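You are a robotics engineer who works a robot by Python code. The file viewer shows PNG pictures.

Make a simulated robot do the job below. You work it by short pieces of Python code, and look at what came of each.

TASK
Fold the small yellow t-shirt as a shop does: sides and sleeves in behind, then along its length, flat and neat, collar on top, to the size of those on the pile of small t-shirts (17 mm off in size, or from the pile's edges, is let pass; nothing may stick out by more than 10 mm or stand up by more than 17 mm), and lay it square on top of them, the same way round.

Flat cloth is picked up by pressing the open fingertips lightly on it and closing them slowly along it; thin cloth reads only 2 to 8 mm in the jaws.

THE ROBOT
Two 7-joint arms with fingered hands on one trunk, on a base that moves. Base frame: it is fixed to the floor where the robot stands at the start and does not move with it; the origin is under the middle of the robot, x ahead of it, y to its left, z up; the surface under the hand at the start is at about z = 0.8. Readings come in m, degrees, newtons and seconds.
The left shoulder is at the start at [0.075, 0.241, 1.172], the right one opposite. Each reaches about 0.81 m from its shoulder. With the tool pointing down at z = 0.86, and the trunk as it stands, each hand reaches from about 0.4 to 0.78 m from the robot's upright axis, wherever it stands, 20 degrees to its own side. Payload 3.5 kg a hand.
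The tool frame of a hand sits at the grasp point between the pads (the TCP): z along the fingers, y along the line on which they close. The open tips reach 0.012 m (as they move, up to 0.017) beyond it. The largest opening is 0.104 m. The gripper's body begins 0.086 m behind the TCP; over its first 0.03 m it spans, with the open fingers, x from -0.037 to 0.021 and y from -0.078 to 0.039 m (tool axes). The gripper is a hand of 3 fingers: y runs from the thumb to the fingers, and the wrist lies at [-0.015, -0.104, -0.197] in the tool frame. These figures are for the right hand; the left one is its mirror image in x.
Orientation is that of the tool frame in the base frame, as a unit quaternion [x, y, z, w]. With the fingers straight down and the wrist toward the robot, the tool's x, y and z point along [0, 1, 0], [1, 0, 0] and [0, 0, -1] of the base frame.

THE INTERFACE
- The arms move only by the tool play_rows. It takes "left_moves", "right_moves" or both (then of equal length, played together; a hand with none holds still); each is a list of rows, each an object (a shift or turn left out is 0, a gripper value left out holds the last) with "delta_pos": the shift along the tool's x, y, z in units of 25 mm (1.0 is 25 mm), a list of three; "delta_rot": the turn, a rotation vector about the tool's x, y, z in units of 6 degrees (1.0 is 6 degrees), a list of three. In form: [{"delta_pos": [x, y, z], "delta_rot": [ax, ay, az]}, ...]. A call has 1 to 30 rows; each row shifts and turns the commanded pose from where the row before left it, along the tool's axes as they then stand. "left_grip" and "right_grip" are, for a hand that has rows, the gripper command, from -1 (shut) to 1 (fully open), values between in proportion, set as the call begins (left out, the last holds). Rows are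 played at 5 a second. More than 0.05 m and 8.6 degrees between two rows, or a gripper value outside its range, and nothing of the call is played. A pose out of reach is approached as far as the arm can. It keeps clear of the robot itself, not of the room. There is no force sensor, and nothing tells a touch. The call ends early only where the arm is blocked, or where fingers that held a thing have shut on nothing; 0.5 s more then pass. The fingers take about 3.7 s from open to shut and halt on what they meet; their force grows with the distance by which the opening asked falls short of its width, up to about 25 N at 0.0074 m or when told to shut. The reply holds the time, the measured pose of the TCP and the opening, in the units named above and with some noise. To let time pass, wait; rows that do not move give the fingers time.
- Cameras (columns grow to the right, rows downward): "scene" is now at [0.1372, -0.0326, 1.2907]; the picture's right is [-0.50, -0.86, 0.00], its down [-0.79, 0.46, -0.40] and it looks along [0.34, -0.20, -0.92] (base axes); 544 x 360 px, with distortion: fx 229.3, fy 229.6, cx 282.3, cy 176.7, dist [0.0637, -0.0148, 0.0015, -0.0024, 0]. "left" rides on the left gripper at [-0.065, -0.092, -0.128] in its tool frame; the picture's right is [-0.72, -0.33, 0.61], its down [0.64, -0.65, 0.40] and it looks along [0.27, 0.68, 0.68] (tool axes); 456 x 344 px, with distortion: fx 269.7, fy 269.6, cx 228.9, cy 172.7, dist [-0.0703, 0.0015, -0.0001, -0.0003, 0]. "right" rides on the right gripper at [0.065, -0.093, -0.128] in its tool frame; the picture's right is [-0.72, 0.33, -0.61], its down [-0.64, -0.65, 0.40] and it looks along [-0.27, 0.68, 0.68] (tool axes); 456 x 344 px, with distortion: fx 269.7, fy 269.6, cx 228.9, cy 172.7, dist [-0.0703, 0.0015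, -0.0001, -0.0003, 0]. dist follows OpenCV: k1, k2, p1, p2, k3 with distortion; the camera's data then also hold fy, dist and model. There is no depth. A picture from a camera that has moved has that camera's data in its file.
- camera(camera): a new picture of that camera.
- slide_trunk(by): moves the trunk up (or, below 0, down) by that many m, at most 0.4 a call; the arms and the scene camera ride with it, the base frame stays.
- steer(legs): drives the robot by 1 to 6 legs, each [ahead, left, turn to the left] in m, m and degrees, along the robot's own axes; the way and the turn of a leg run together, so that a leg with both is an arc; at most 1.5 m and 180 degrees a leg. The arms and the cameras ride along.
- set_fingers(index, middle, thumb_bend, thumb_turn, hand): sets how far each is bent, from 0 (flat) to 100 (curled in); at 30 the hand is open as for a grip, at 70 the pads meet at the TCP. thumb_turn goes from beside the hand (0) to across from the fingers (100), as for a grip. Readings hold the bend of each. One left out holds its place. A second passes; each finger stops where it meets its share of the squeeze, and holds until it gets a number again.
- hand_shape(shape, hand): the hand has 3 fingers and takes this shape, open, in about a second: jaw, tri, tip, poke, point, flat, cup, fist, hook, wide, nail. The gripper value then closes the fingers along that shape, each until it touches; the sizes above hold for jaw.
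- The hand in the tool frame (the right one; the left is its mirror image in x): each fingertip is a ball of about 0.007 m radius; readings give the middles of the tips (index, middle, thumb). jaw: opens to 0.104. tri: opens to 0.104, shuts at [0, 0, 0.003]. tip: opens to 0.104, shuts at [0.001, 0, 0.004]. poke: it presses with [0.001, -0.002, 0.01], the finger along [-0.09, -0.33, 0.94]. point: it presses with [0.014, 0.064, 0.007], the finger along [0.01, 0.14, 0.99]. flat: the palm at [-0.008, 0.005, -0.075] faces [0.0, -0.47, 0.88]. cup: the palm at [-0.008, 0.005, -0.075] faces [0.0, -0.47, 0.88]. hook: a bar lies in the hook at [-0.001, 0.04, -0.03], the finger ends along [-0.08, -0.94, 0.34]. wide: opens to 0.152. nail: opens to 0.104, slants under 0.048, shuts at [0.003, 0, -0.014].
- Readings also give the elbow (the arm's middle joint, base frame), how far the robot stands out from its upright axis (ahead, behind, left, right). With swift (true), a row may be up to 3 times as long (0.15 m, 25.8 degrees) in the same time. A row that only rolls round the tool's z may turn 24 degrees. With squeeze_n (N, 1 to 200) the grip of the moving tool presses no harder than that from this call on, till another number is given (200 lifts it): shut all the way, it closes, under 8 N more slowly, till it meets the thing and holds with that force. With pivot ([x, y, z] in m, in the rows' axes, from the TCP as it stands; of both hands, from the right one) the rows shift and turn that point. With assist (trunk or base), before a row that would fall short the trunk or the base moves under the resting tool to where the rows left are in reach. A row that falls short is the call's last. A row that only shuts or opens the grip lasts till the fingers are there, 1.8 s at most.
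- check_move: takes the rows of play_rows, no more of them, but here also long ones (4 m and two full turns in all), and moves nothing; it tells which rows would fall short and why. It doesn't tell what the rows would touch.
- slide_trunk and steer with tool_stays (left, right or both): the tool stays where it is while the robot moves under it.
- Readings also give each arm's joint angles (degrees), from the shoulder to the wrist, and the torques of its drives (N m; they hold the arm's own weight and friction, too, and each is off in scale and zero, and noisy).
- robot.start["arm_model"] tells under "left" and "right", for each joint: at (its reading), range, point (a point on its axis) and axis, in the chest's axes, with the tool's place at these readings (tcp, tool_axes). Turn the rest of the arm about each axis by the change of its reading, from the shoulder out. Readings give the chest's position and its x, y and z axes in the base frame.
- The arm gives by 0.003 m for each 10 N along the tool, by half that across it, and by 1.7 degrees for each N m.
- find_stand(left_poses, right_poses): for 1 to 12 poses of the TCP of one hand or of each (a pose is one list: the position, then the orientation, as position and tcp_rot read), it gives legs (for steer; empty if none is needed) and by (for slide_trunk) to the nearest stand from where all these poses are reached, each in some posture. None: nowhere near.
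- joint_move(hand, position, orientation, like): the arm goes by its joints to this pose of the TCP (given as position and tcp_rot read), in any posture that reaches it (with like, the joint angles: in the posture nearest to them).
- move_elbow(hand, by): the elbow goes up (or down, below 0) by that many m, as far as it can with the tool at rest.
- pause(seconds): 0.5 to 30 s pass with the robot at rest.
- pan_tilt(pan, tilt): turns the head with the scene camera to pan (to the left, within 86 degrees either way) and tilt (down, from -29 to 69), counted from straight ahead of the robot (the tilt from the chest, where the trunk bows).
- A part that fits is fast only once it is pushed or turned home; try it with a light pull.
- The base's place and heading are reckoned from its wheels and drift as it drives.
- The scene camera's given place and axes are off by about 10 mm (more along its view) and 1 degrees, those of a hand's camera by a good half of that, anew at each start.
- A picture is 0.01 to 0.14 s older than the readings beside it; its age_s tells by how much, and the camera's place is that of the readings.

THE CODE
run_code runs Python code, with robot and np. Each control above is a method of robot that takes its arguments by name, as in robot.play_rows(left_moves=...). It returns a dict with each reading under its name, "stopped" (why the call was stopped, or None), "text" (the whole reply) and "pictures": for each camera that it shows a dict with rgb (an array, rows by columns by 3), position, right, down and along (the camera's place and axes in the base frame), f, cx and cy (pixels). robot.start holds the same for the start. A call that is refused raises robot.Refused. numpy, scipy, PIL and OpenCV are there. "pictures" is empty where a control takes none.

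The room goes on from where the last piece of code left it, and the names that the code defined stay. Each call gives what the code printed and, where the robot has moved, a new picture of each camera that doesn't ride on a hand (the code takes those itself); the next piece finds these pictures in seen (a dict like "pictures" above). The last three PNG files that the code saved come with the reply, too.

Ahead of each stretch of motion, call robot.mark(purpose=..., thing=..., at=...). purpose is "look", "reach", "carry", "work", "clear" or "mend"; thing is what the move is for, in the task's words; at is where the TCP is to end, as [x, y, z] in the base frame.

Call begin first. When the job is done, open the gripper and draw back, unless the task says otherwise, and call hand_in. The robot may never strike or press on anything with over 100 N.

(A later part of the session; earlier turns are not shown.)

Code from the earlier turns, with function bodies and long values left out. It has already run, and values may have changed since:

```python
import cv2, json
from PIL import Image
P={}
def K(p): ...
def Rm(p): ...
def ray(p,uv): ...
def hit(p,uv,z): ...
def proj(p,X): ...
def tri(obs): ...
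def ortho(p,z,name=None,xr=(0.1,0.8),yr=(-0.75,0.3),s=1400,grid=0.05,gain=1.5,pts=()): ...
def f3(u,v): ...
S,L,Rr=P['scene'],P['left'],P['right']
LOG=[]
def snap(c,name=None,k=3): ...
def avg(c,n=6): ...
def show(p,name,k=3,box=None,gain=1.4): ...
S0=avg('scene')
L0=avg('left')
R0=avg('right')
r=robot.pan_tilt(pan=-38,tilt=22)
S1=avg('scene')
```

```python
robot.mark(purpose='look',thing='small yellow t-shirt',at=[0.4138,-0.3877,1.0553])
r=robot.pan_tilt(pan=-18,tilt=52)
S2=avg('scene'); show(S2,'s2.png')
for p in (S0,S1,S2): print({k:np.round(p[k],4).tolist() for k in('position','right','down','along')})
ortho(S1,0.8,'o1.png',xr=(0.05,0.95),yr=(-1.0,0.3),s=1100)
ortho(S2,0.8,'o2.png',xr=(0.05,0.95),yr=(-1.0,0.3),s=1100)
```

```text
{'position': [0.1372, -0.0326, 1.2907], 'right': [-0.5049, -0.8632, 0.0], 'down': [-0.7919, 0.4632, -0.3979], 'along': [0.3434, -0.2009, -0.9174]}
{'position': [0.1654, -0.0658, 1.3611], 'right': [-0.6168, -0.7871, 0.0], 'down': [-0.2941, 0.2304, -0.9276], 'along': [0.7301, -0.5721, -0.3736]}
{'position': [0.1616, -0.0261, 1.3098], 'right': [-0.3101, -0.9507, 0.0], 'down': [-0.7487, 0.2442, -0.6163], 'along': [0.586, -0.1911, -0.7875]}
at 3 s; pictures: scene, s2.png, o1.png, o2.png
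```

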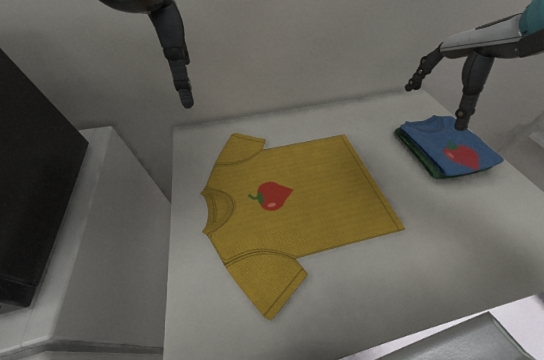

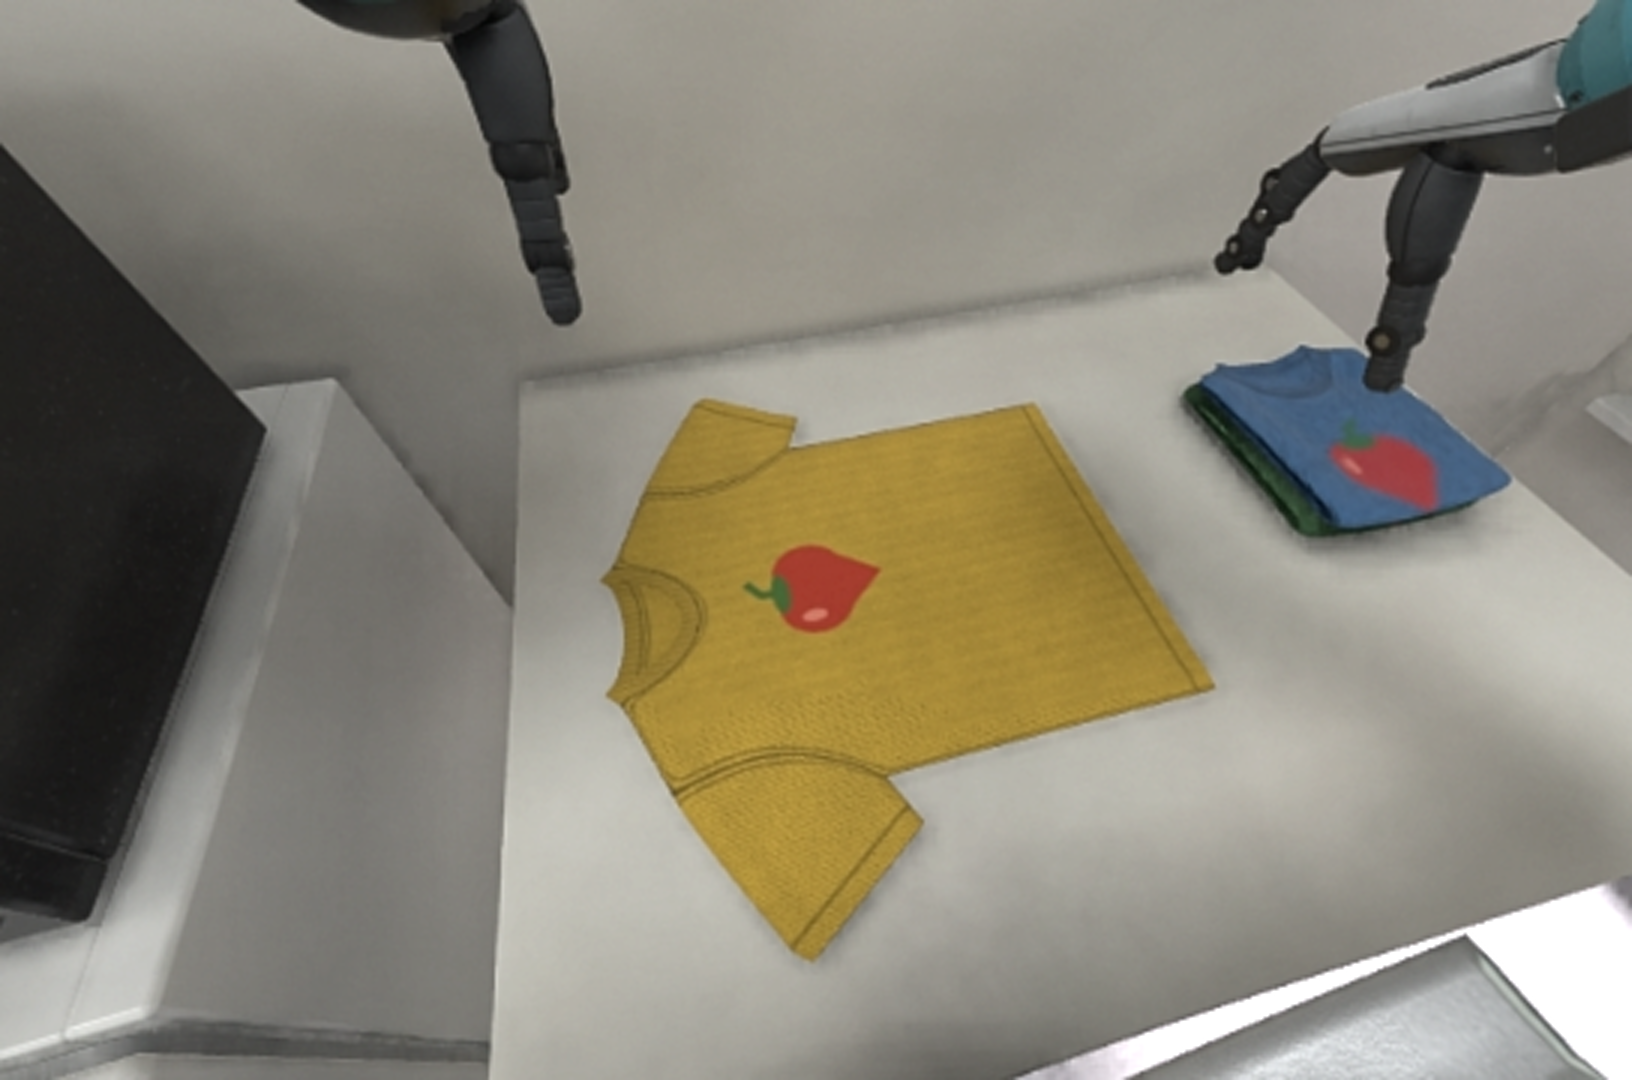

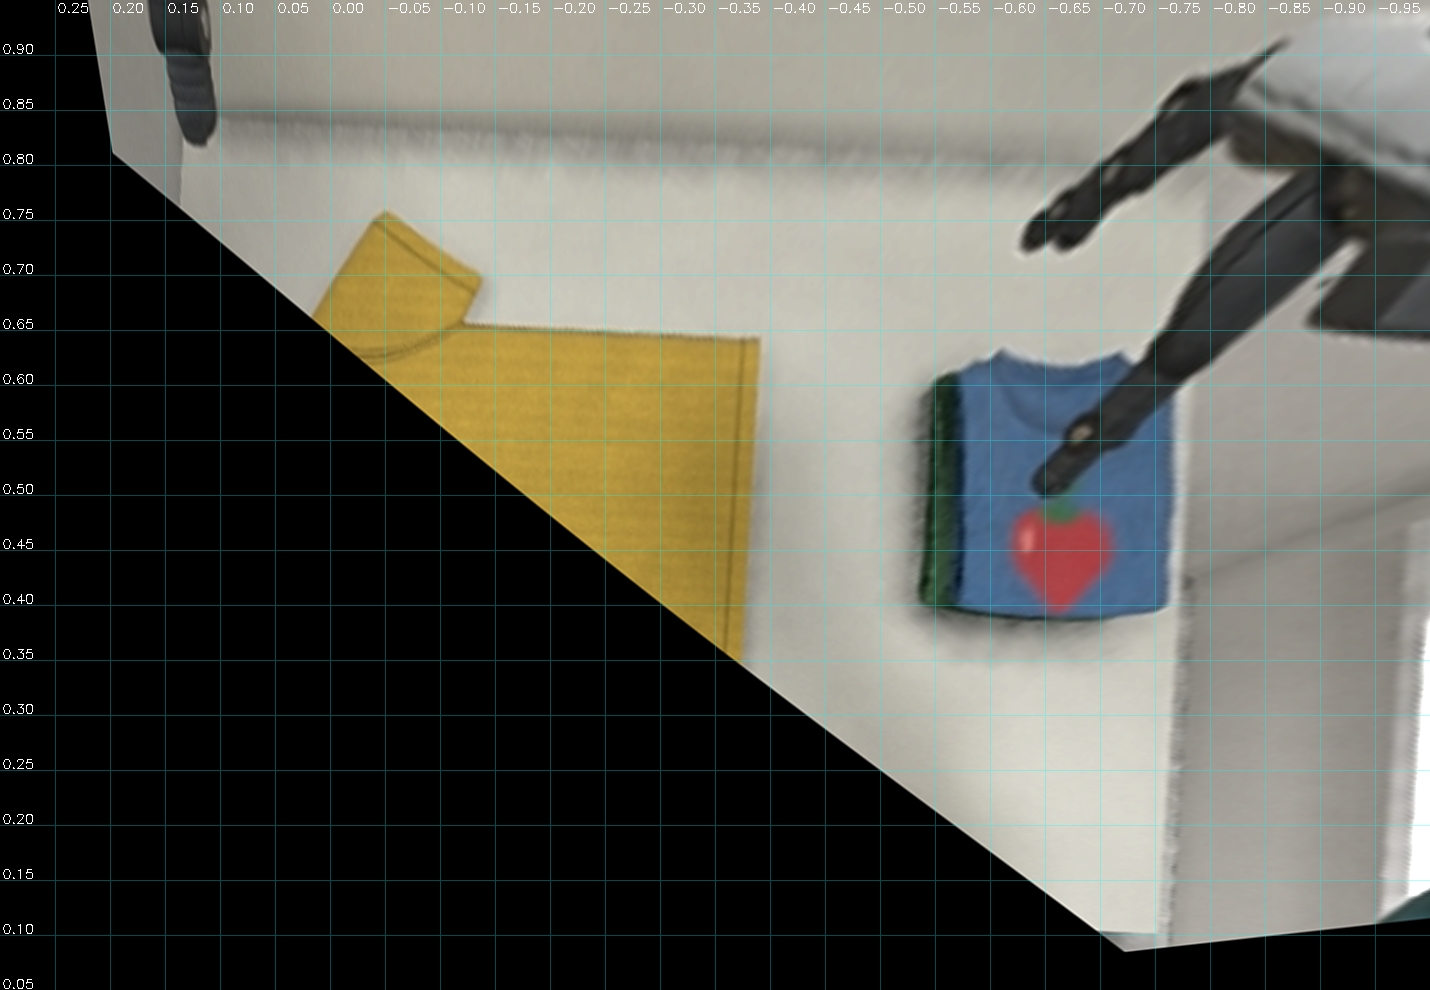

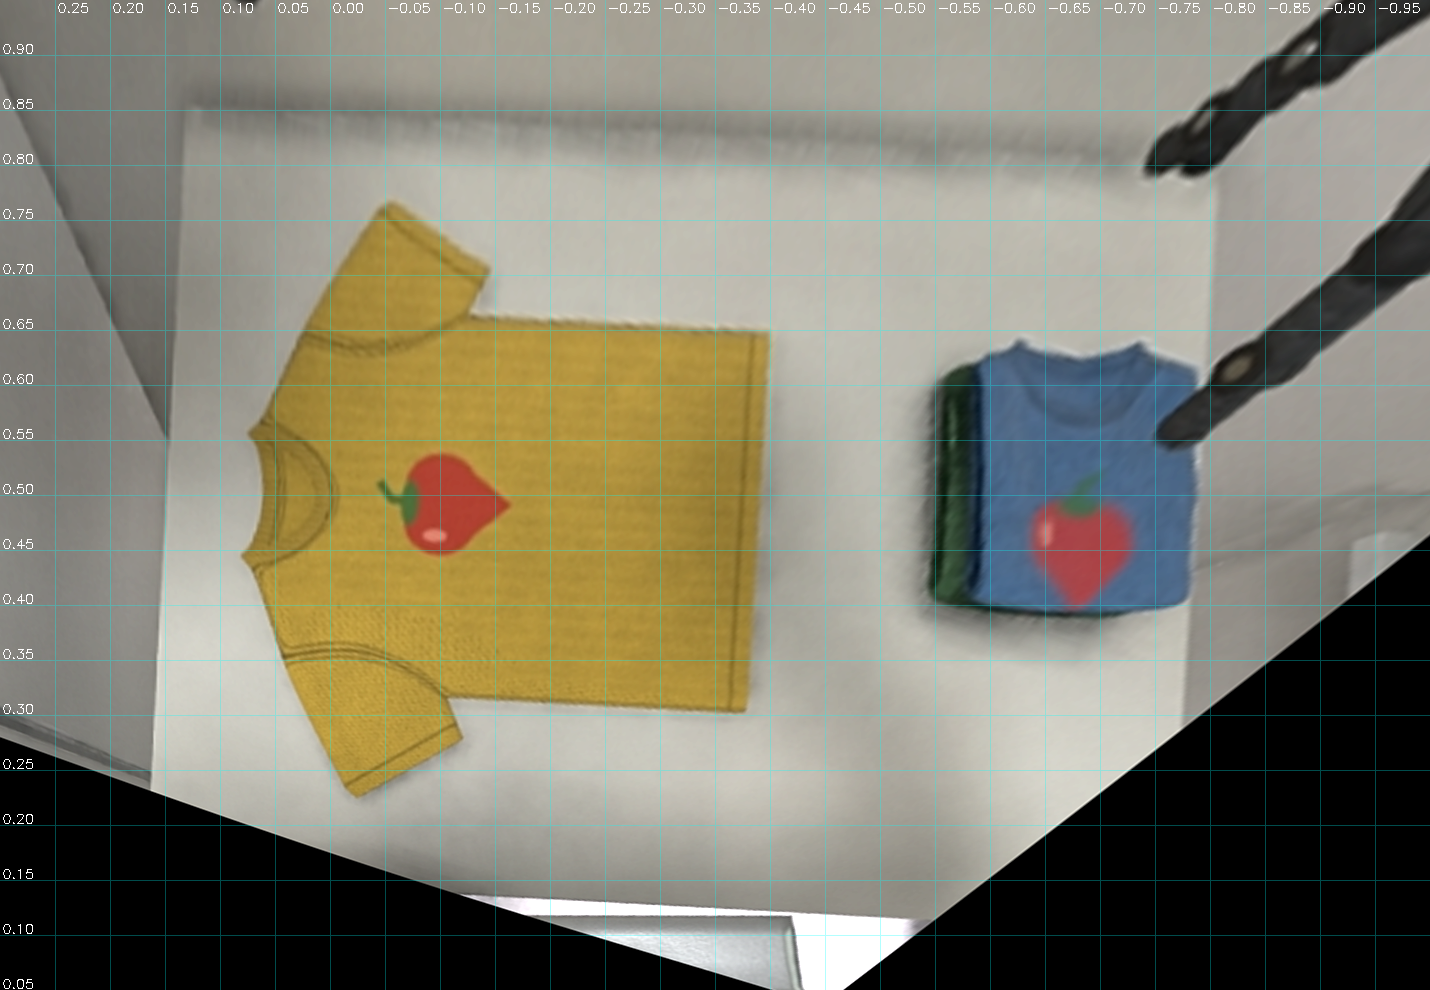

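```python
from scipy.spatial.transform import Rotation as Ro
from scipy.optimize import least_squares
CAL={c:np.zeros(6) for c in('scene','left','right')}
def cor(p,c,v=None):
    v=CAL[c] if v is None else v
    R=Rm(p); q=dict(p); q['position']=np.array(p['position'])+R.T@v[:3]
    R2=Ro.from_rotvec(v[3:]).as_matrix().T@R
    q['right'],q['down'],q['along']=R2; return q
def patch(p,c0,z,h,s=2000):
    n=int(h*s); a=np.arange(n,-n-1,-1)/s
    Y,X=np.meshgrid(c0[1]+a,c0[0]+a); W=np.stack([X,Y,np.full_like(X,z)],-1)
    uv=proj(p,W.reshape(-1,3)).reshape(*X.shape,2).astype(np.float32)
    im=cv2.remap(p['rgb'].astype(np.float32),uv[...,0],uv[...,1],cv2.INTER_CUBIC)
    return im,uv
def feat(im):
    im=cv2.GaussianBlur(im,(0,0),1.5)+4
    return np.dstack([np.log(im[...,0]/im[...,2].clip(1)),np.log(im[...,0]/im[...,1].clip(1))*2]).astype(np.float32)
def match(pa,ca,za,pb,cb,zb,h=0.016,sr=0.03,s=2000):
    A,_=patch(pa,ca,za,h); B,uv=patch(pb,cb,zb,h+sr)
    res=cv2.matchTemplate(feat(B.clip(0)),feat(A.clip(0)),cv2.TM_CCOEFF_NORMED)
    _,m,_,(j,i)=cv2.minMaxLoc(res); n=A.shape[0]//2
    sub=uv[i:i+2*n+1,j:j+2*n+1]; H,W=pb['rgb'].shape[:2]
    if sub[...,0].min()<0 or sub[...,1].min()<0 or sub[...,0].max()>W-1 or sub[...,1].max()>H-1: return None,m
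    return uv[i+n,j+n].astype(float),m
def o2(u,v): return (0.95-v/1100,0.3-u/1100)
F={'fs_out':o2(389,202),'fs_lo':o2(490,268),'f_pit':o2(470,316),'f_hem':o2(769,333),'n_hem':o2(746,712),'n_pit':o2(447,696),'ns_lo':o2(463,739),'ns_out':o2(356,797),
'f_col':o2(248,433),'n_col':o2(241,555),'b_tip':o2(511,505),'stem':o2(385,490),'hl':o2(434,536),'leaf':o2(410,503)}
FP={'p_tip':o2(1078,600),'p_hl':o2(1046,533),'p_colL':o2(1020,342)}
views=[('scene',S0),('scene',S1),('scene',S2),('left',L0),('right',R0)]
OBS=[]
for k,c0 in {**F,**FP}.items():
    for vi,(c,p) in enumerate(views):
        if k in FP and c!='scene': continue
        off={'scene':(0,0),'left':(-0.012,-0.008),'right':(-0.03,0.0)}[c]
        uv,m=match(S2,c0,0.8,p,np.add(c0,off),0.8,sr=0.028)
        if uv is not None and m>0.88: OBS.append((c,p,k,uv)); print(k,vi,np.round(uv,1),round(m,3),np.round((hit(p,uv,0.8)[:2]-c0)*1000))
def Rq(q): return Ro.from_quat(q).as_matrix()
st=robot.start
TIPS={h:np.array(st[h+'_position'])+np.array(st[h+'_fingertips'])@Rq(st[h+'_tcp_rot']).T for h in('left','right')}
tiles=[]
for c,p,h in [('scene',S0,'left'),('scene',S0,'right'),('scene',S1,'left'),('scene',S1,'right'),('scene',S2,'left'),('scene',S2,'right'),('left',L0,'left'),('right',R0,'right')]:
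    for i,X in enumerate(TIPS[h]):
        uv=proj(p,X)[0]; print(c,h,i,np.round(uv,1),'r px',round(0.007*p['f']/np.linalg.norm(X-p['position']),1))
```

```text
fs_out 0 [177.   65.1] 0.997 [ 7. -3.]
fs_out 1 [139.3 309.4] 0.994 [-9.  4.]
fs_out 2 [233.4 132.7] 1.0 [0. 0.]
fs_out 3 [314.5 157.4] 0.992 [-19.  -5.]
fs_out 4 [72.8 20.7] 0.987 [-36. -10.]
fs_lo 0 [215.5  67.2] 0.997 [ 7. -2.]
fs_lo 1 [182.3 305. ] 0.995 [-8.  6.]
fs_lo 2 [265.1 138.7] 1.0 [ 0. -0.]
fs_lo 3 [373.4 144.8] 0.989 [-18.  -2.]
fs_lo 4 [90.  65.7] 0.985 [-31.  -5.]
f_pit 0 [216.3  79.7] 0.997 [ 7. -3.]
f_pit 1 [180.2 320.6] 0.994 [-7.  4.]
f_pit 2 [263.3 149.1] 1.0 [0. 0.]
f_pit 3 [381.4 165.9] 0.985 [-14.  -4.]
f_pit 4 [66.8 68.5] 0.988 [-27.  -9.]
f_hem 0 [301.4  48.4] 0.998 [ 8. -4.]
f_hem 1 [270.2 272.4] 0.998 [-6.  9.]
f_hem 2 [344.3 133.9] 1.0 [-0. -0.]
f_hem 4 [181.8 173.3] 0.987 [-21.   7.]
n_hem 0 [368.2 135.9] 0.998 [ 5. -4.]
n_hem 2 [405.2 228.7] 1.0 [ 0. -0.]
n_pit 0 [269.9 182.3] 0.995 [ 6. -2.]
n_pit 2 [295.  257.9] 1.0 [-0. -0.]
ns_lo 0 [284.1 193. ] 0.998 [ 6. -2.]
ns_lo 2 [307.9 273.8] 1.0 [ 0. -0.]
ns_out 0 [256.7 236.4] 0.998 [ 6. -2.]
ns_out 2 [270.2 320. ] 1.0 [0. 0.]
f_col 0 [157.8 138.9] 0.998 [ 7. -2.]
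f_col 2 [199.9 193.1] 1.0 [ 0. -0.]
f_col 3 [317.7 286.9] 0.995 [-7. -8.]
n_col 0 [171.3 175.9] 0.999 [ 6. -2.]
n_col 2 [201.7 231.1] 1.0 [0. 0.]
b_tip 0 [257.  118.3] 0.999 [ 6. -3.]
b_tip 2 [293.2 189.2] 1.0 [0. 0.]
stem 0 [214.1 133. ] 0.996 [ 6. -3.]
stem 2 [250.6 196.3] 1.0 [-0.  0.]
stem 3 [408.9 274.6] 0.921 [-8. -3.]
hl 0 [237.6 137.7] 0.997 [ 7. -3.]
hl 2 [271.3 204.7] 0.999 [ 0. -0.]
leaf 0 [224.4 132.7] 0.999 [ 7. -2.]
leaf 2 [260.1 197.6] 1.0 [-0. -0.]
leaf 3 [429.3 273.3] 0.985 [-8. -2.]
p_tip 0 [430.5  62.7] 0.998 [ 9. -8.]
p_tip 1 [387.3 278.7] 0.996 [-4. 17.]
p_tip 2 [475.2 167.2] 1.0 [0. 0.]
p_hl 0 [407.5  53.3] 0.998 [10. -7.]
p_hl 1 [364.7 271.3] 0.997 [-6. 17.]
p_hl 2 [450.2 154.7] 1.0 [ 0. -0.]
p_colL 0 [364.1  22.2] 0.996 [12. -7.]
p_colL 1 [320.5 246. ] 0.994 [-8. 15.]
p_colL 2 [406.1 121.1] 1.0 [-0. -0.]
scene left 0 [ 86.2 -27.5] r px 3.4
scene left 1 [ 71.7 -24.5] r px 3.3
scene left 2 [105.3  26.4] r px 4.3
scene right 0 [359.8 -18.6] r px 3.0
scene right 1 [367.2 -21.4] r px 2.9
scene right 2 [409.9  18.3] r px 3.3
scene left 0 [ 76.3 262.8] r px 3.3
scene left 1 [ 60.2 267.7] r px 3.3
scene left 2 [ 65.3 323. ] r px 4.1
scene right 0 [308.7 231.6] r px 3.0
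scene right 1 [313.7 229.1] r px 2.9
scene right 2 [354.4 259.1] r px 3.3
scene left 0 [191.6  69.5] r px 3.5
scene left 1 [180.9  70.4] r px 3.4
scene left 2 [194.1 109.2] r px 4.4
scene right 0 [407.1  93.9] r px 3.0
scene right 1 [414.1  92.4] r px 2.9
scene right 2 [455.9 130.5] r px 3.3
left left 0 [215.3 164.3] r px 9.1
left left 1 [199.5 176.8] r px 8.8
left left 2 [272.5 321.3] r px 12.6
right right 0 [243.5 162.9] r px 9.1
right right 1 [258.1 176.8] r px 8.8
right right 2 [185.3 318.2] r px 12.6
at 3 s; pictures: none, as the robot has not moved
```

```python
def tile(p,uv,h=20,k=8,gain=2.0,marks=()):
    u0,v0=int(round(uv[0]))-h,int(round(uv[1]))-h
    M=np.array([[1/k,0,u0],[0,1/k,v0]])
    im=cv2.warpAffine(p['rgb'],M,(2*h*k,2*h*k),flags=cv2.INTER_CUBIC|cv2.WARP_INVERSE_MAP)
    im=(255*np.clip(im/255.*gain,0,1)**0.8).astype(np.uint8)
    for (u,v,rr) in marks: cv2.circle(im,(int((u-u0)*k),int((v-v0)*k)),int(rr*k),(255,0,0),1)
    cv2.putText(im,f'{u0},{v0} x{k}',(3,14),0,0.5,(0,0,255),1)
    return im
def mk(p,Xs): return [(*proj(p,X)[0],0.007*p['f']/np.dot(X-p['position'],p['along'])) for X in Xs]
T=[]
for p,h,i in [(S0,'left',2),(S0,'right',2),(S1,'left',2),(S1,'right',2),(S1,'right',0),(S2,'left',2),(S2,'right',2),(S2,'right',0)]:
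    T.append(tile(p,proj(p,TIPS[h][i])[0],marks=mk(p,TIPS[h])))
for p,h,i in [(L0,'left',0),(L0,'left',2),(R0,'right',0),(R0,'right',2)]:
    T.append(tile(p,proj(p,TIPS[h][i])[0],h=32,k=5,marks=mk(p,TIPS[h])))
Image.fromarray(np.vstack([np.hstack(T[i:i+4]) for i in(0,4,8)])).save('t.png')
```

```text
at 3 s; pictures: t.png
```

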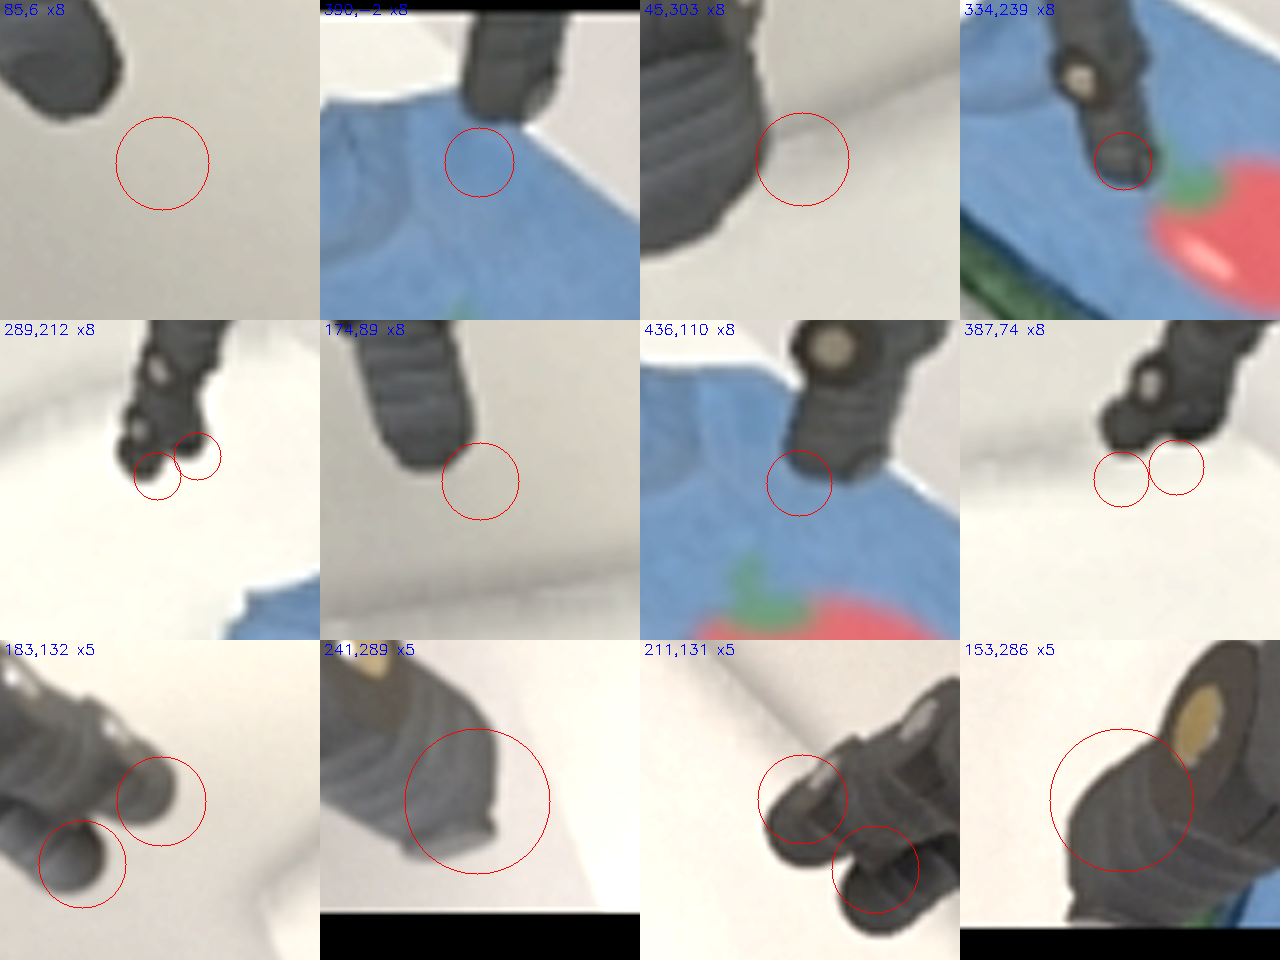

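```python
KN=[('scene',S0,TIPS['left'][2],(93.5,14.5),2),('scene',S0,TIPS['right'][2],(413.1,8.6),1.5),('scene',S1,TIPS['left'][2],(51,328),3),('scene',S1,TIPS['right'][2],(354.6,258.8),1.5),
('scene',S1,TIPS['right'][0],(306.5,228.9),0.8),('scene',S1,TIPS['right'][1],(311.9,226.5),0.8),('scene',S2,TIPS['left'][2],(187.4,102.8),1.5),('scene',S2,TIPS['right'][2],(459.8,126),1.5),
('scene',S2,TIPS['right'][0],(407.9,87.1),0.8),('scene',S2,TIPS['right'][1],(414.9,85.5),0.8),
('left',L0,TIPS['left'][0],(210.6,161.6),1.5),('left',L0,TIPS['left'][1],(196.2,174.6),1.5),('left',L0,TIPS['left'][2],(265,320),4),
('right',R0,TIPS['right'][0],(243.6,168.6),1.5),('right',R0,TIPS['right'][1],(258.6,182.2),1.5),('right',R0,TIPS['right'][2],(186,328),4)]
def BA(OBS,KN,flat,verbose=True,zprior=None):
    names=sorted({o[2] for o in OBS}); cams=['scene','left','right']
    x0=[np.zeros(18),[0.8]]
    for n in names:
        o=[o for o in OBS if o[2]==n][0]; x0.append(hit(o[1],o[3],0.8))
    x0=np.concatenate(x0)
    def res(x):
        cal={c:x[6*i:6*i+6] for i,c in enumerate(cams)}; zs=x[18]; Xs=dict(zip(names,x[19:].reshape(-1,3))); cache={}
        def cp(c,p):
            if id(p) not in cache: cache[id(p)]=cor(p,c,cal[c])
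            return cache[id(p)]
        r=[(proj(cp(c,p),Xs[n])[0]-uv)/(0.35 if c=='scene' else 0.7) for c,p,n,uv in OBS]
        r+=[(proj(cp(c,p),X)[0]-uv)/s for c,p,X,uv,s in KN]
        r.append(cal['scene']/np.array([.008,.008,.015,.015,.015,.015]))
        for c in cams[1:]: r.append(cal[c]/np.array([.004,.004,.008,.009,.009,.009]))
        r.append([(Xs[n][2]-zs)/0.0005 for n in names if flat(n)])
        if zprior: r.append([(zs-zprior[0])/zprior[1]])
        return np.concatenate(r)
    s=least_squares(res,x0,loss='soft_l1',x_scale=0.01)
    cov=np.linalg.inv(s.jac.T@s.jac); sd=np.sqrt(np.diag(cov))
    for i,c in enumerate(cams):
        CAL[c]=s.x[6*i:6*i+6].copy(); print(c,np.round(CAL[c][:3]*1000,1),np.round(np.degrees(CAL[c][3:]),2),'sd',np.round(sd[6*i:6*i+3]*1000,1))
    print('zs',round(s.x[18],4),round(sd[18],4),'rms',np.sqrt(np.mean(s.fun**2)))
    Xs=dict(zip(names,s.x[19:].reshape(-1,3)))
    if verbose:
        for n in names: print(n,np.round(Xs[n],4))
        print(np.round(s.fun[:2*len(OBS)+2*len(KN)],1))
    return Xs,s.x[18]
XS,ZS=BA(OBS,KN,lambda n:not n.startswith('p_'))
ortho(cor(S2,'scene'),ZS,'o2.png',xr=(0.05,0.95),yr=(-1.0,0.3),s=1100)
```

```text
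scene [ 4.9  2.2 12.8] [-0.58  0.08 -0.13] sd [1.6 1.1 0.9]
left [ 3.6 -0.4 -2.1] [-0.57 -0.19 -0.29] sd [1.6 1.6 2.6]
right [-0.1 -4.3 -0.8] [0.06 0.05 0.78] sd [1.6 1.6 3. ]
zs 0.8032 0.0038 rms 0.46952455121046305
b_tip [ 0.4786 -0.1654  0.8032]
f_col [0.5416 0.0648 0.8031]
f_hem [ 0.6281 -0.3897  0.8033]
f_pit [ 0.6431 -0.1299  0.8031]
fs_lo [ 0.6834 -0.1461  0.8033]
fs_out [ 0.7406 -0.0582  0.8033]
hl [ 0.4517 -0.0982  0.8032]
leaf [ 0.4804 -0.0769  0.8032]
n_col [0.4349 0.0711 0.8032]
n_hem [ 0.2977 -0.3729  0.8032]
n_pit [ 0.3118 -0.1097  0.8032]
ns_lo [ 0.2741 -0.1241  0.8032]
ns_out [ 0.2229 -0.0299  0.8032]
p_colL [ 0.5949 -0.5774  0.8308]
p_hl [ 0.4335 -0.5907  0.839 ]
p_tip [ 0.3812 -0.6222  0.8352]
stem [ 0.4918 -0.0553  0.8032]
[-0.1  0.3 -0.   0.2  0.1  0.2 -0.1 -0.6  0.3  0.1  0.1  0.4  0.2  0.1
 -0.1  0.4 -0.4 -0.3  0.5 -0.2  0.1 -0.5  0.1  0.1  0.6 -0.4 -0.2  0.2
 -0.9 -0.4 -0.2  0.1  0.1 -0.1 -0.6 -0.   0.3  1.   0.   0.  -0.  -0.
  0.4  0.3 -0.3 -0.3  0.2  0.6 -0.1 -0.5  0.1  0.5 -0.  -0.4 -0.1 -0.2
  0.3 -0.5 -0.1  1.  -0.2  0.2  0.3 -0.1  0.1  0.  -0.1 -0.  -0.1  0.1
  0.2 -0.2 -0.   0.2 -0.   0.2  0.1 -0.2 -0.3  0.2 -0.1 -0.1  0.4 -0.2
  0.1 -0.3  0.6  0.1 -0.5  0.   0.4 -0.  -0.1  0.  -0.3  0.   0.2  0.1
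 -0.3 -0.   0.  -0.  -2.2 -1.4 -0.4 -0.8 -0.5 -1.  -1.  -0.7  0.2  0.8
 -0.1  0.6 -0.9 -0.7 -0.6 -0.4  0.8  0.9  1.1  1.1  0.8  0.3 -0.  -0.1
 -0.1 -0.8 -0.2 -0.  -0.4 -0.1  0.4 -0.4]
at 3 s; pictures: o2.png
```

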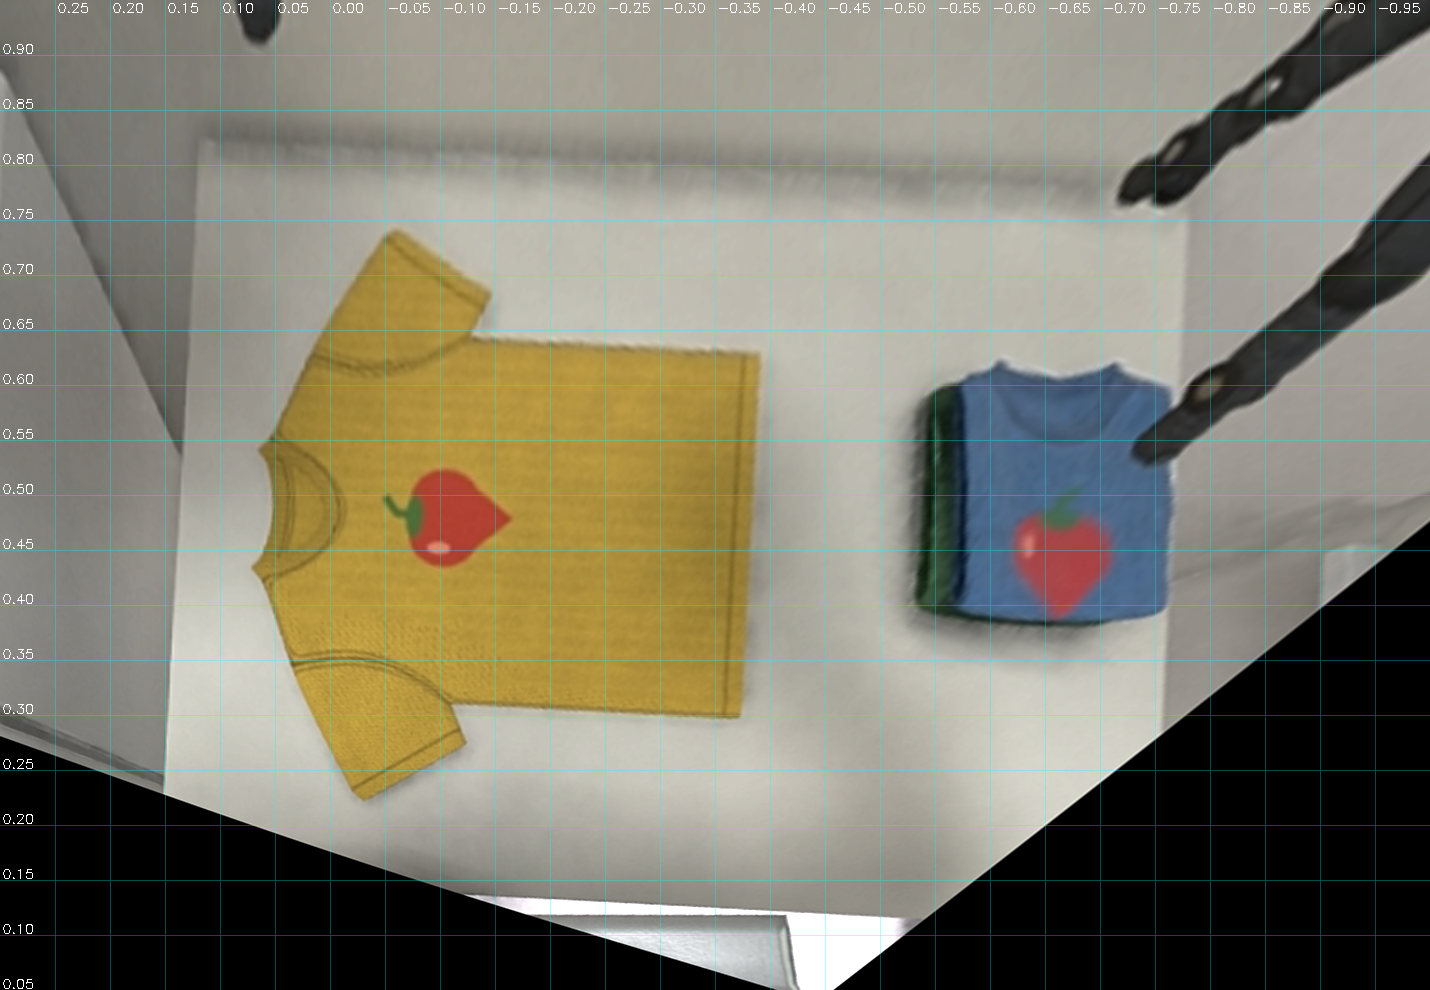

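```python
ims=[ortho(cor(p,'scene'),0.835,None,xr=(0.33,0.65),yr=(-0.76,-0.48),s=2000,grid=0.02,gain=2) for p in(S0,S2)]
Image.fromarray(np.hstack(ims)).save('p.png')
show(S0,'p2.png',k=9,box=(340,0,470,95),gain=2.2)
C0,C2=cor(S0,'scene'),cor(S2,'scene')
print('washer back right top corner',tri([(C0,f3(62,231)),(C2,f3(333,379))]))
print(hit(C2,f3(333,379),0.85),hit(C2,f3(160,1010),0.85),hit(C2,f3(266,431),0.85),hit(C2,f3(90,918),0.85))
C1=cor(S1,'scene')
print('sill corner',tri([(C0,f3(1452,75)),(C1,f3(1238,686)),(C2,f3(1588,405))]))
print('table right',hit(C1,f3(1603,1030),0.8),hit(C2,f3(1270,275),0.8))
```

```text
washer back right top corner (array([0.85192904, 0.28278813, 0.82450824]), [0.0013, 0.0013])
[0.8151203  0.26715465 0.85      ] [0.3071118  0.29064412 0.85      ] [0.75635016 0.31320814 0.85      ] [0.36677955 0.33656042 0.85      ]
sill corner (array([ 0.72478001, -1.75855723,  0.32675695]), [0.0008, 0.0005, 0.0012])
table right [ 0.10452303 -0.75112418  0.8       ] [ 0.74818773 -0.77443621  0.8       ]
at 3 s; pictures: p.png, p2.png
```

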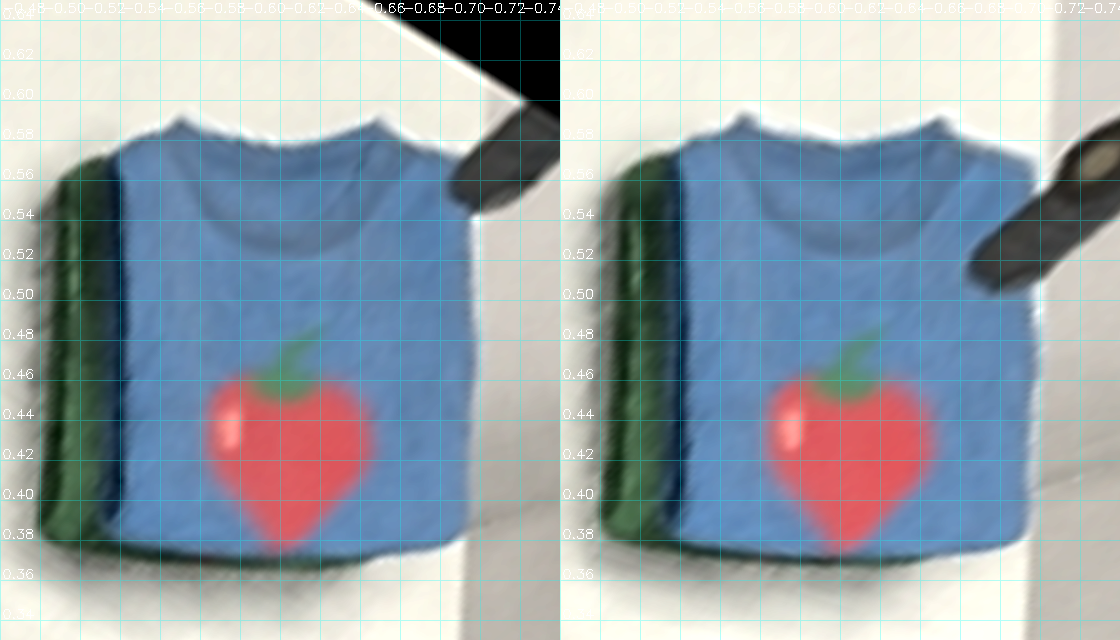

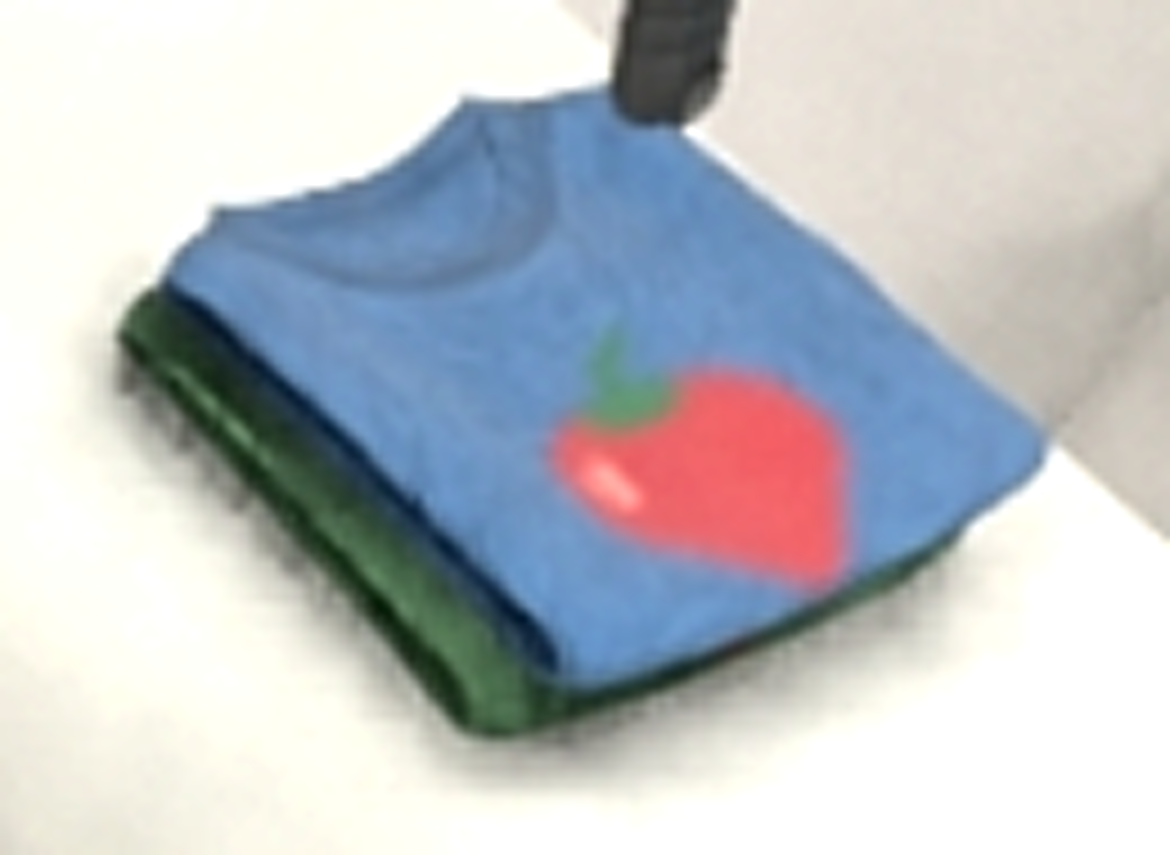

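```python
AM=robot.start['arm_model']
def rod(a,t):
    Kx=np.array([[0,-a[2],a[1]],[a[2],0,-a[0]],[-a[1],a[0],0]]); return np.eye(3)+np.sin(t)*Kx+(1-np.cos(t))*Kx@Kx
for h in AM:
    m=AM[h]; m['A']=np.array(m['axis'])/np.linalg.norm(m['axis'],axis=1)[:,None]; m['P']=np.array(m['point']); m['Rg']=np.array(m['range'])
    U,_,Vt=np.linalg.svd(np.array(m['tool_axes']).T); m['RT']=U@Vt
def fk(h,q):
    m=AM[h]; R=np.eye(3); t=np.zeros(3); pts=[];axs=[]
    for i in range(7):
        pts.append(R@m['P'][i]+t); axs.append(R@m['A'][i])
        Ri=rod(m['A'][i],np.radians(q[i]-m['at'][i])); t=R@(m['P'][i]-Ri@m['P'][i])+t; R=R@Ri
    return R@np.array(m['tcp'])+t,R@m['RT'],np.array(pts),np.array(axs)
CHP=np.array(st['chest position'])-np.array([0.0026,0.004,0]); CHR=np.array(st['chest axes']).T
def Rz(d): return Ro.from_euler('z',d,degrees=True).as_matrix()
RD=np.array([[0,1,0],[1,0,0],[0,0,-1.]])
def ori(yaw=0,pitch=0,roll=0):
    # pitch>0: fingers point forward (away from the wrist side); roll about the heading axis
    return Rz(yaw)@Ro.from_euler('x',roll,degrees=True).as_matrix()@Ro.from_euler('y',-pitch,degrees=True).as_matrix()@RD
def chest(stand,dz=0):
    return Rz(stand[2])@CHP+np.array([stand[0],stand[1],dz]),Rz(stand[2])@CHR
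def ik(h,p,R,stand,q0,dz=0,it=60):
    cp,cR=chest(stand,dz); pl=cR.T@(np.array(p)-cp); Rl=cR.T@R; q=np.array(q0,float); m=AM[h]
    mid=m['Rg'].mean(1); half=(m['Rg'][:,1]-m['Rg'][:,0])/2
    for k in range(it):
        x,Rx,pts,axs=fk(h,q); e=np.r_[pl-x,0.3*Ro.from_matrix(Rl@Rx.T).as_rotvec()]
        J=np.vstack([np.cross(axs,x-pts).T,0.3*axs.T]); Ji=J.T@np.linalg.inv(J@J.T+1e-4*np.eye(6))
        g=-((q-mid)/half)**5*0.15*(k<it-10)
        dq=Ji@e+(np.eye(7)-Ji@J)@g; dq*=min(1,0.3/np.abs(dq).max().clip(1e-9))
        q=np.clip(q+np.degrees(dq),m['Rg'][:,0]+2,m['Rg'][:,1]-2)
    x,Rx,pts,axs=fk(h,q); err=np.linalg.norm(np.r_[pl-x,0.3*Ro.from_matrix(Rl@Rx.T).as_rotvec()])
    return q,err,pts@cR.T+cp
Q0={'left':np.array([30,50,-20,100,-70,-80,-30.]),'right':np.array(AM['right']['at'])}
for h in AM: print(h,np.round(fk(h,AM[h]['at'])[0],3))
x,Rx,pts,_=fk('right',AM['right']['at'])
# mirror test
for sg in ([1,1,1,1,1,1,1],[1,1,-1,1,-1,1,-1],[1,1,1,1,1,-1,1],[1,1,-1,1,-1,-1,-1]):
    print(sg,np.round(fk('left',np.array(AM['right']['at'])*sg)[0],3),np.round(x,3))
O=np.r_[(XS['f_col'][:2]+XS['n_col'][:2])/2]; Hm=(XS['f_hem'][:2]+XS['n_hem'][:2])/2
U=(Hm-O)/np.linalg.norm(Hm-O); V=np.array([-U[1],U[0]])
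print(O,U,V,np.linalg.norm(Hm-O))
for k in XS:
    if not k.startswith('p_'): print(k,np.round([(XS[k][:2]-O)@U,(XS[k][:2]-O)@V],4))
```

```text
left [0.469 0.006 0.01 ]
right [ 0.373 -0.388 -0.063]
[1, 1, 1, 1, 1, 1, 1] [ 0.373  0.388 -0.063] [ 0.373 -0.388 -0.063]
[1, 1, -1, 1, -1, 1, -1] [0.319 0.471 0.13 ] [ 0.373 -0.388 -0.063]
[1, 1, 1, 1, 1, -1, 1] [0.077 0.367 0.266] [ 0.373 -0.388 -0.063]
[1, 1, -1, 1, -1, -1, -1] [ 0.242  0.233 -0.24 ] [ 0.373 -0.388 -0.063]
[0.48822678 0.06797442] [-0.05623101 -0.99841779] [ 0.99841779 -0.05623101] 0.4499993032336877
b_tip [0.2336 0.0035]
f_col [0.0002 0.0534]
f_hem [0.4491 0.1654]
f_pit [0.1889 0.1658]
fs_lo [0.2028 0.2069]
fs_out [0.1117 0.2591]
hl [ 0.1679 -0.0272]
leaf [0.1451 0.0003]
n_col [-0.0002 -0.0534]
n_hem [ 0.4509 -0.1654]
n_pit [ 0.1873 -0.1662]
ns_lo [ 0.2038 -0.203 ]
ns_out [ 0.1126 -0.2594]
stem [0.1228 0.0105]
at 3 s; pictures: none, as the robot has not moved
```

```python
def frame(O2,th):
    U2=(Rz(th)@[0,-1,0])[:2]; V2=(Rz(th)@[1,0,0])[:2]
    return lambda u,v,z:np.r_[np.array(O2)+u*U2+v*V2,z]
f0=lambda u,v,z:np.r_[O+u*U+v*V,z]
QR=np.array(AM['right']['at'])
def ev(stand,seq,dz=0,pr=True):
    q={'left':QR.copy(),'right':QR.copy()}; worst=0
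    for name,pl,Rl,prr,Rr_ in seq:
        s=name.ljust(10)
        for h,p,R in(('left',pl,Rl),('right',prr,Rr_)):
            q[h],e,pts=ik(h,p,R,stand,q[h],dz); worst=max(worst,e)
            w=Rz(-stand[2])@(pts[5]-[stand[0],stand[1],0]); d=np.linalg.norm(pts[5]-pts[1])
            s+=f' |{h[0]} e{e*1000:4.0f} d{d:.2f} w({w[0]:.2f},{w[1]:.2f}) q{np.round(q[h]).astype(int).tolist()}'
        if pr: print(s)
    return worst
def seqA(O2,th):
    f=frame(O2,th)
    return [('pinch1',f0(.052,.092,.815),ori(-3),f0(.429,.092,.815),ori(-3)),
    ('hang',f(.052,.26,1.18),ori(th,20),f(.429,.26,1.18),ori(th,20)),
    ('lay',f(.052,-.085,.82),ori(th,25),f(.429,-.085,.82),ori(th,25)),
    ('pinch2',f(.135,.225,.815),ori(th),f(.43,.145,.815),ori(th)),
    ('lay2',f(.135,-.04,.825),ori(th,25),f(.43,.04,.825),ori(th,25))]
def seqB(O2,th,toe=20):
    f=frame(O2,th); y=th-90
    return [('hem',f(.43,.062,.815),ori(y-toe),f(.43,-.062,.815),ori(y+toe)),
    ('mid',f(.23,.062,.95),ori(y-toe),f(.23,-.062,.95),ori(y+toe)),
    ('shoulder',f(.03,.062,.825),ori(y-toe,20),f(.03,-.062,.825),ori(y+toe,20)),
    ('lift',f(.15,.062,1.1),ori(y-toe,0),f(.15,-.062,1.1),ori(y+toe,0))]
def seqC(toe=20):
    return [('over',[.36,-.563,1.1],ori(-toe),[.36,-.687,1.1],ori(toe)),('pile',[.58,-.563,.86],ori(-toe,-20),[.58,-.687,.86],ori(toe,-20))]
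for O2,th,sa,sb in [((0.33,-0.01),0,(-0.13,-0.22,0),(-0.12,0.05,-45)),((0.29,0.0),20,(-0.15,-0.24,0),(-0.12,0.0,-35)),((0.29,0.0),30,(-0.14,-0.27,0),(-0.12,0.0,-30))]:
    print(O2,th,sa); ev(sa,seqA(O2,th)); print(sb); ev(sb,seqB(O2,th))
for sc in [(-0.08,-0.62,0),(-0.06,-0.4,-25)]:
    print(sc); ev(sc,seqC())
```

```text
(0.33, -0.01) 0 (-0.13, -0.22, 0)
pinch1     |l e   0 d0.55 w(0.60,0.25) q[67, 18, -46, 47, 36, -54, 17] |r e   0 d0.54 w(0.58,-0.16) q[66, 12, -55, 55, 26, -62, 41]
hang       |l e   0 d0.51 w(0.55,0.17) q[98, 20, -53, 69, 38, -78, 36] |r e   0 d0.51 w(0.55,-0.23) q[97, 27, -53, 70, 42, -76, 33]
lay        |l e   0 d0.26 w(0.20,0.17) q[15, 47, -65, 139, -35, -79, 77] |r e   0 d0.25 w(0.20,-0.23) q[15, 60, -64, 141, -33, -73, 86]
pinch2     |l e   0 d0.55 w(0.58,0.09) q[70, 5, -60, 49, 27, -60, 43] |r e   0 d0.46 w(0.50,-0.24) q[59, 37, -60, 88, 32, -65, 48]
lay2       |l e   0 d0.31 w(0.24,0.09) q[18, 25, -60, 128, -35, -81, 63] |r e   0 d0.33 w(0.32,-0.24) q[29, 51, -55, 123, -14, -63, 75]
(-0.12, 0.05, -45)
hem        |l e  66 d0.58 w(0.61,0.11) q[75, -4, -52, 21, 74, -57, -55] |r e   0 d0.52 w(0.52,-0.04) q[65, 6, -65, 67, 15, -85, 78]
mid        |l e   0 d0.47 w(0.54,0.26) q[74, 38, -55, 85, 85, -73, -27] |r e   0 d0.46 w(0.38,0.10) q[105, -8, -101, 87, 64, -97, 119]
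shoulder   |l e   0 d0.42 w(0.37,0.45) q[8, 62, -12, 100, 113, -54, -73] |r e 207 d0.53 w(0.23,0.16) q[32, -21, -84, 59, -38, -113, 95]
lift       |l e   0 d0.43 w(0.48,0.31) q[93, 52, -57, 95, 102, -84, -20] |r e   9 d0.49 w(0.32,0.16) q[117, -19, -82, 78, 72, -113, 114]
(0.29, 0.0) 20 (-0.15, -0.24, 0)
pinch1     |l e   0 d0.57 w(0.62,0.27) q[72, 14, -44, 30, 40, -48, 6] |r e   0 d0.56 w(0.60,-0.14) q[71, 5, -56, 42, 27, -57, 39]
hang       |l e   0 d0.49 w(0.54,0.24) q[98, 31, -55, 75, 32, -87, 47] |r e  59 d0.58 w(0.63,-0.14) q[109, -7, -57, 7, 65, -47, -8]
lay        |l e   0 d0.28 w(0.21,0.12) q[1, 24, -50, 134, -50, -88, 67] |r e1221 d0.58 w(0.25,-0.02) q[168, -21, -40, 4, 79, -96, -170]
pinch2     |l e   0 d0.55 w(0.59,0.17) q[63, 8, -37, 50, 8, -68, 46] |r e1211 d0.58 w(0.25,-0.03) q[168, -21, -26, 4, 95, -106, -170]
lay2       |l e   0 d0.35 w(0.28,0.05) q[8, 5, -44, 118, -51, -83, 57] |r e1202 d0.58 w(0.25,-0.02) q[168, -21, -44, 4, 78, -103, -170]
(-0.12, 0.0, -35)
hem        |l e  63 d0.58 w(0.62,0.13) q[76, -3, -54, 21, 72, -53, -46] |r e   0 d0.54 w(0.55,-0.05) q[68, 3, -64, 57, 18, -74, 66]
mid        |l e   0 d0.44 w(0.51,0.25) q[73, 41, -57, 93, 78, -69, -11] |r e   0 d0.44 w(0.38,0.06) q[101, -1, -97, 93, 57, -96, 109]
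shoulder   |l e   0 d0.36 w(0.31,0.41) q[-2, 76, -21, 116, 117, -23, -65] |r e  69 d0.49 w(0.17,0.17) q[24, -21, -84, 78, -47, -109, 83]
lift       |l e   0 d0.40 w(0.45,0.29) q[92, 54, -56, 105, 96, -81, -4] |r e 249 d0.43 w(0.39,0.03) q[63, -21, -36, 96, -44, -113, 26]
(0.29, 0.0) 30 (-0.14, -0.27, 0)
pinch1     |l e   0 d0.57 w(0.61,0.30) q[69, 19, -42, 37, 41, -50, 5] |r e   0 d0.56 w(0.59,-0.11) q[71, 3, -59, 44, 26, -59, 44]
hang       |l e   0 d0.49 w(0.53,0.29) q[97, 38, -54, 78, 29, -92, 50] |r e 147 d0.58 w(0.62,-0.07) q[102, -8, -63, 21, 63, -47, -2]
lay        |l e   0 d0.29 w(0.22,0.11) q[-4, 14, -41, 131, -56, -87, 63] |r e   0 d0.41 w(0.42,-0.25) q[49, 46, -66, 101, 15, -28, 46]
pinch2     |l e   0 d0.55 w(0.59,0.23) q[59, 9, -23, 52, -2, -71, 45] |r e 103 d0.58 w(0.60,-0.11) q[79, -12, -84, 4, 93, -39, -22]
lay2       |l e   0 d0.36 w(0.30,0.06) q[8, 0, -38, 115, -55, -84, 58] |r e1117 d0.58 w(0.42,-0.02) q[148, -21, -92, 4, 76, -98, -165]
(-0.12, 0.0, -30)
hem        |l e  94 d0.58 w(0.61,0.12) q[75, -3, -56, 21, 70, -50, -40] |r e   0 d0.57 w(0.59,-0.06) q[74, -5, -62, 33, 23, -59, 53]
mid        |l e   0 d0.46 w(0.53,0.23) q[75, 37, -59, 88, 75, -68, -7] |r e   0 d0.45 w(0.42,0.04) q[95, 4, -90, 91, 49, -94, 96]
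shoulder   |l e   0 d0.35 w(0.32,0.38) q[27, 79, -53, 119, 98, -12, -40] |r e   0 d0.46 w(0.18,0.15) q[35, -18, -88, 89, -33, -111, 85]
lift       |l e   0 d0.41 w(0.46,0.27) q[96, 50, -61, 102, 92, -79, 2] |r e   0 d0.44 w(0.35,0.08) q[126, -3, -92, 92, 81, -95, 104]
(-0.08, -0.62, 0)
over       |l e  16 d0.33 w(0.35,0.12) q[-41, 145, 73, 123, 85, -64, 74] |r e  14 d0.33 w(0.35,-0.13) q[-41, 145, 73, 123, 86, -64, 74]
pile       |l e 305 d0.53 w(0.59,0.32) q[-64, 145, 58, 61, 104, -49, 30] |r e 303 d0.53 w(0.59,-0.33) q[-64, 145, 58, 61, 104, -49, 29]
(-0.06, -0.4, -25)
over       |l e 110 d0.35 w(0.37,0.12) q[-50, 145, 83, 118, 82, -87, 101] |r e   0 d0.39 w(0.44,-0.17) q[99, 36, -66, 106, 82, -79, 25]
pile       |l e 237 d0.52 w(0.59,0.31) q[-64, 145, 56, 64, 98, -52, 54] |r e  85 d0.58 w(0.61,-0.05) q[87, -18, -78, 4, 80, -64, -25]
at 3 s; pictures: none, as the robot has not moved
```

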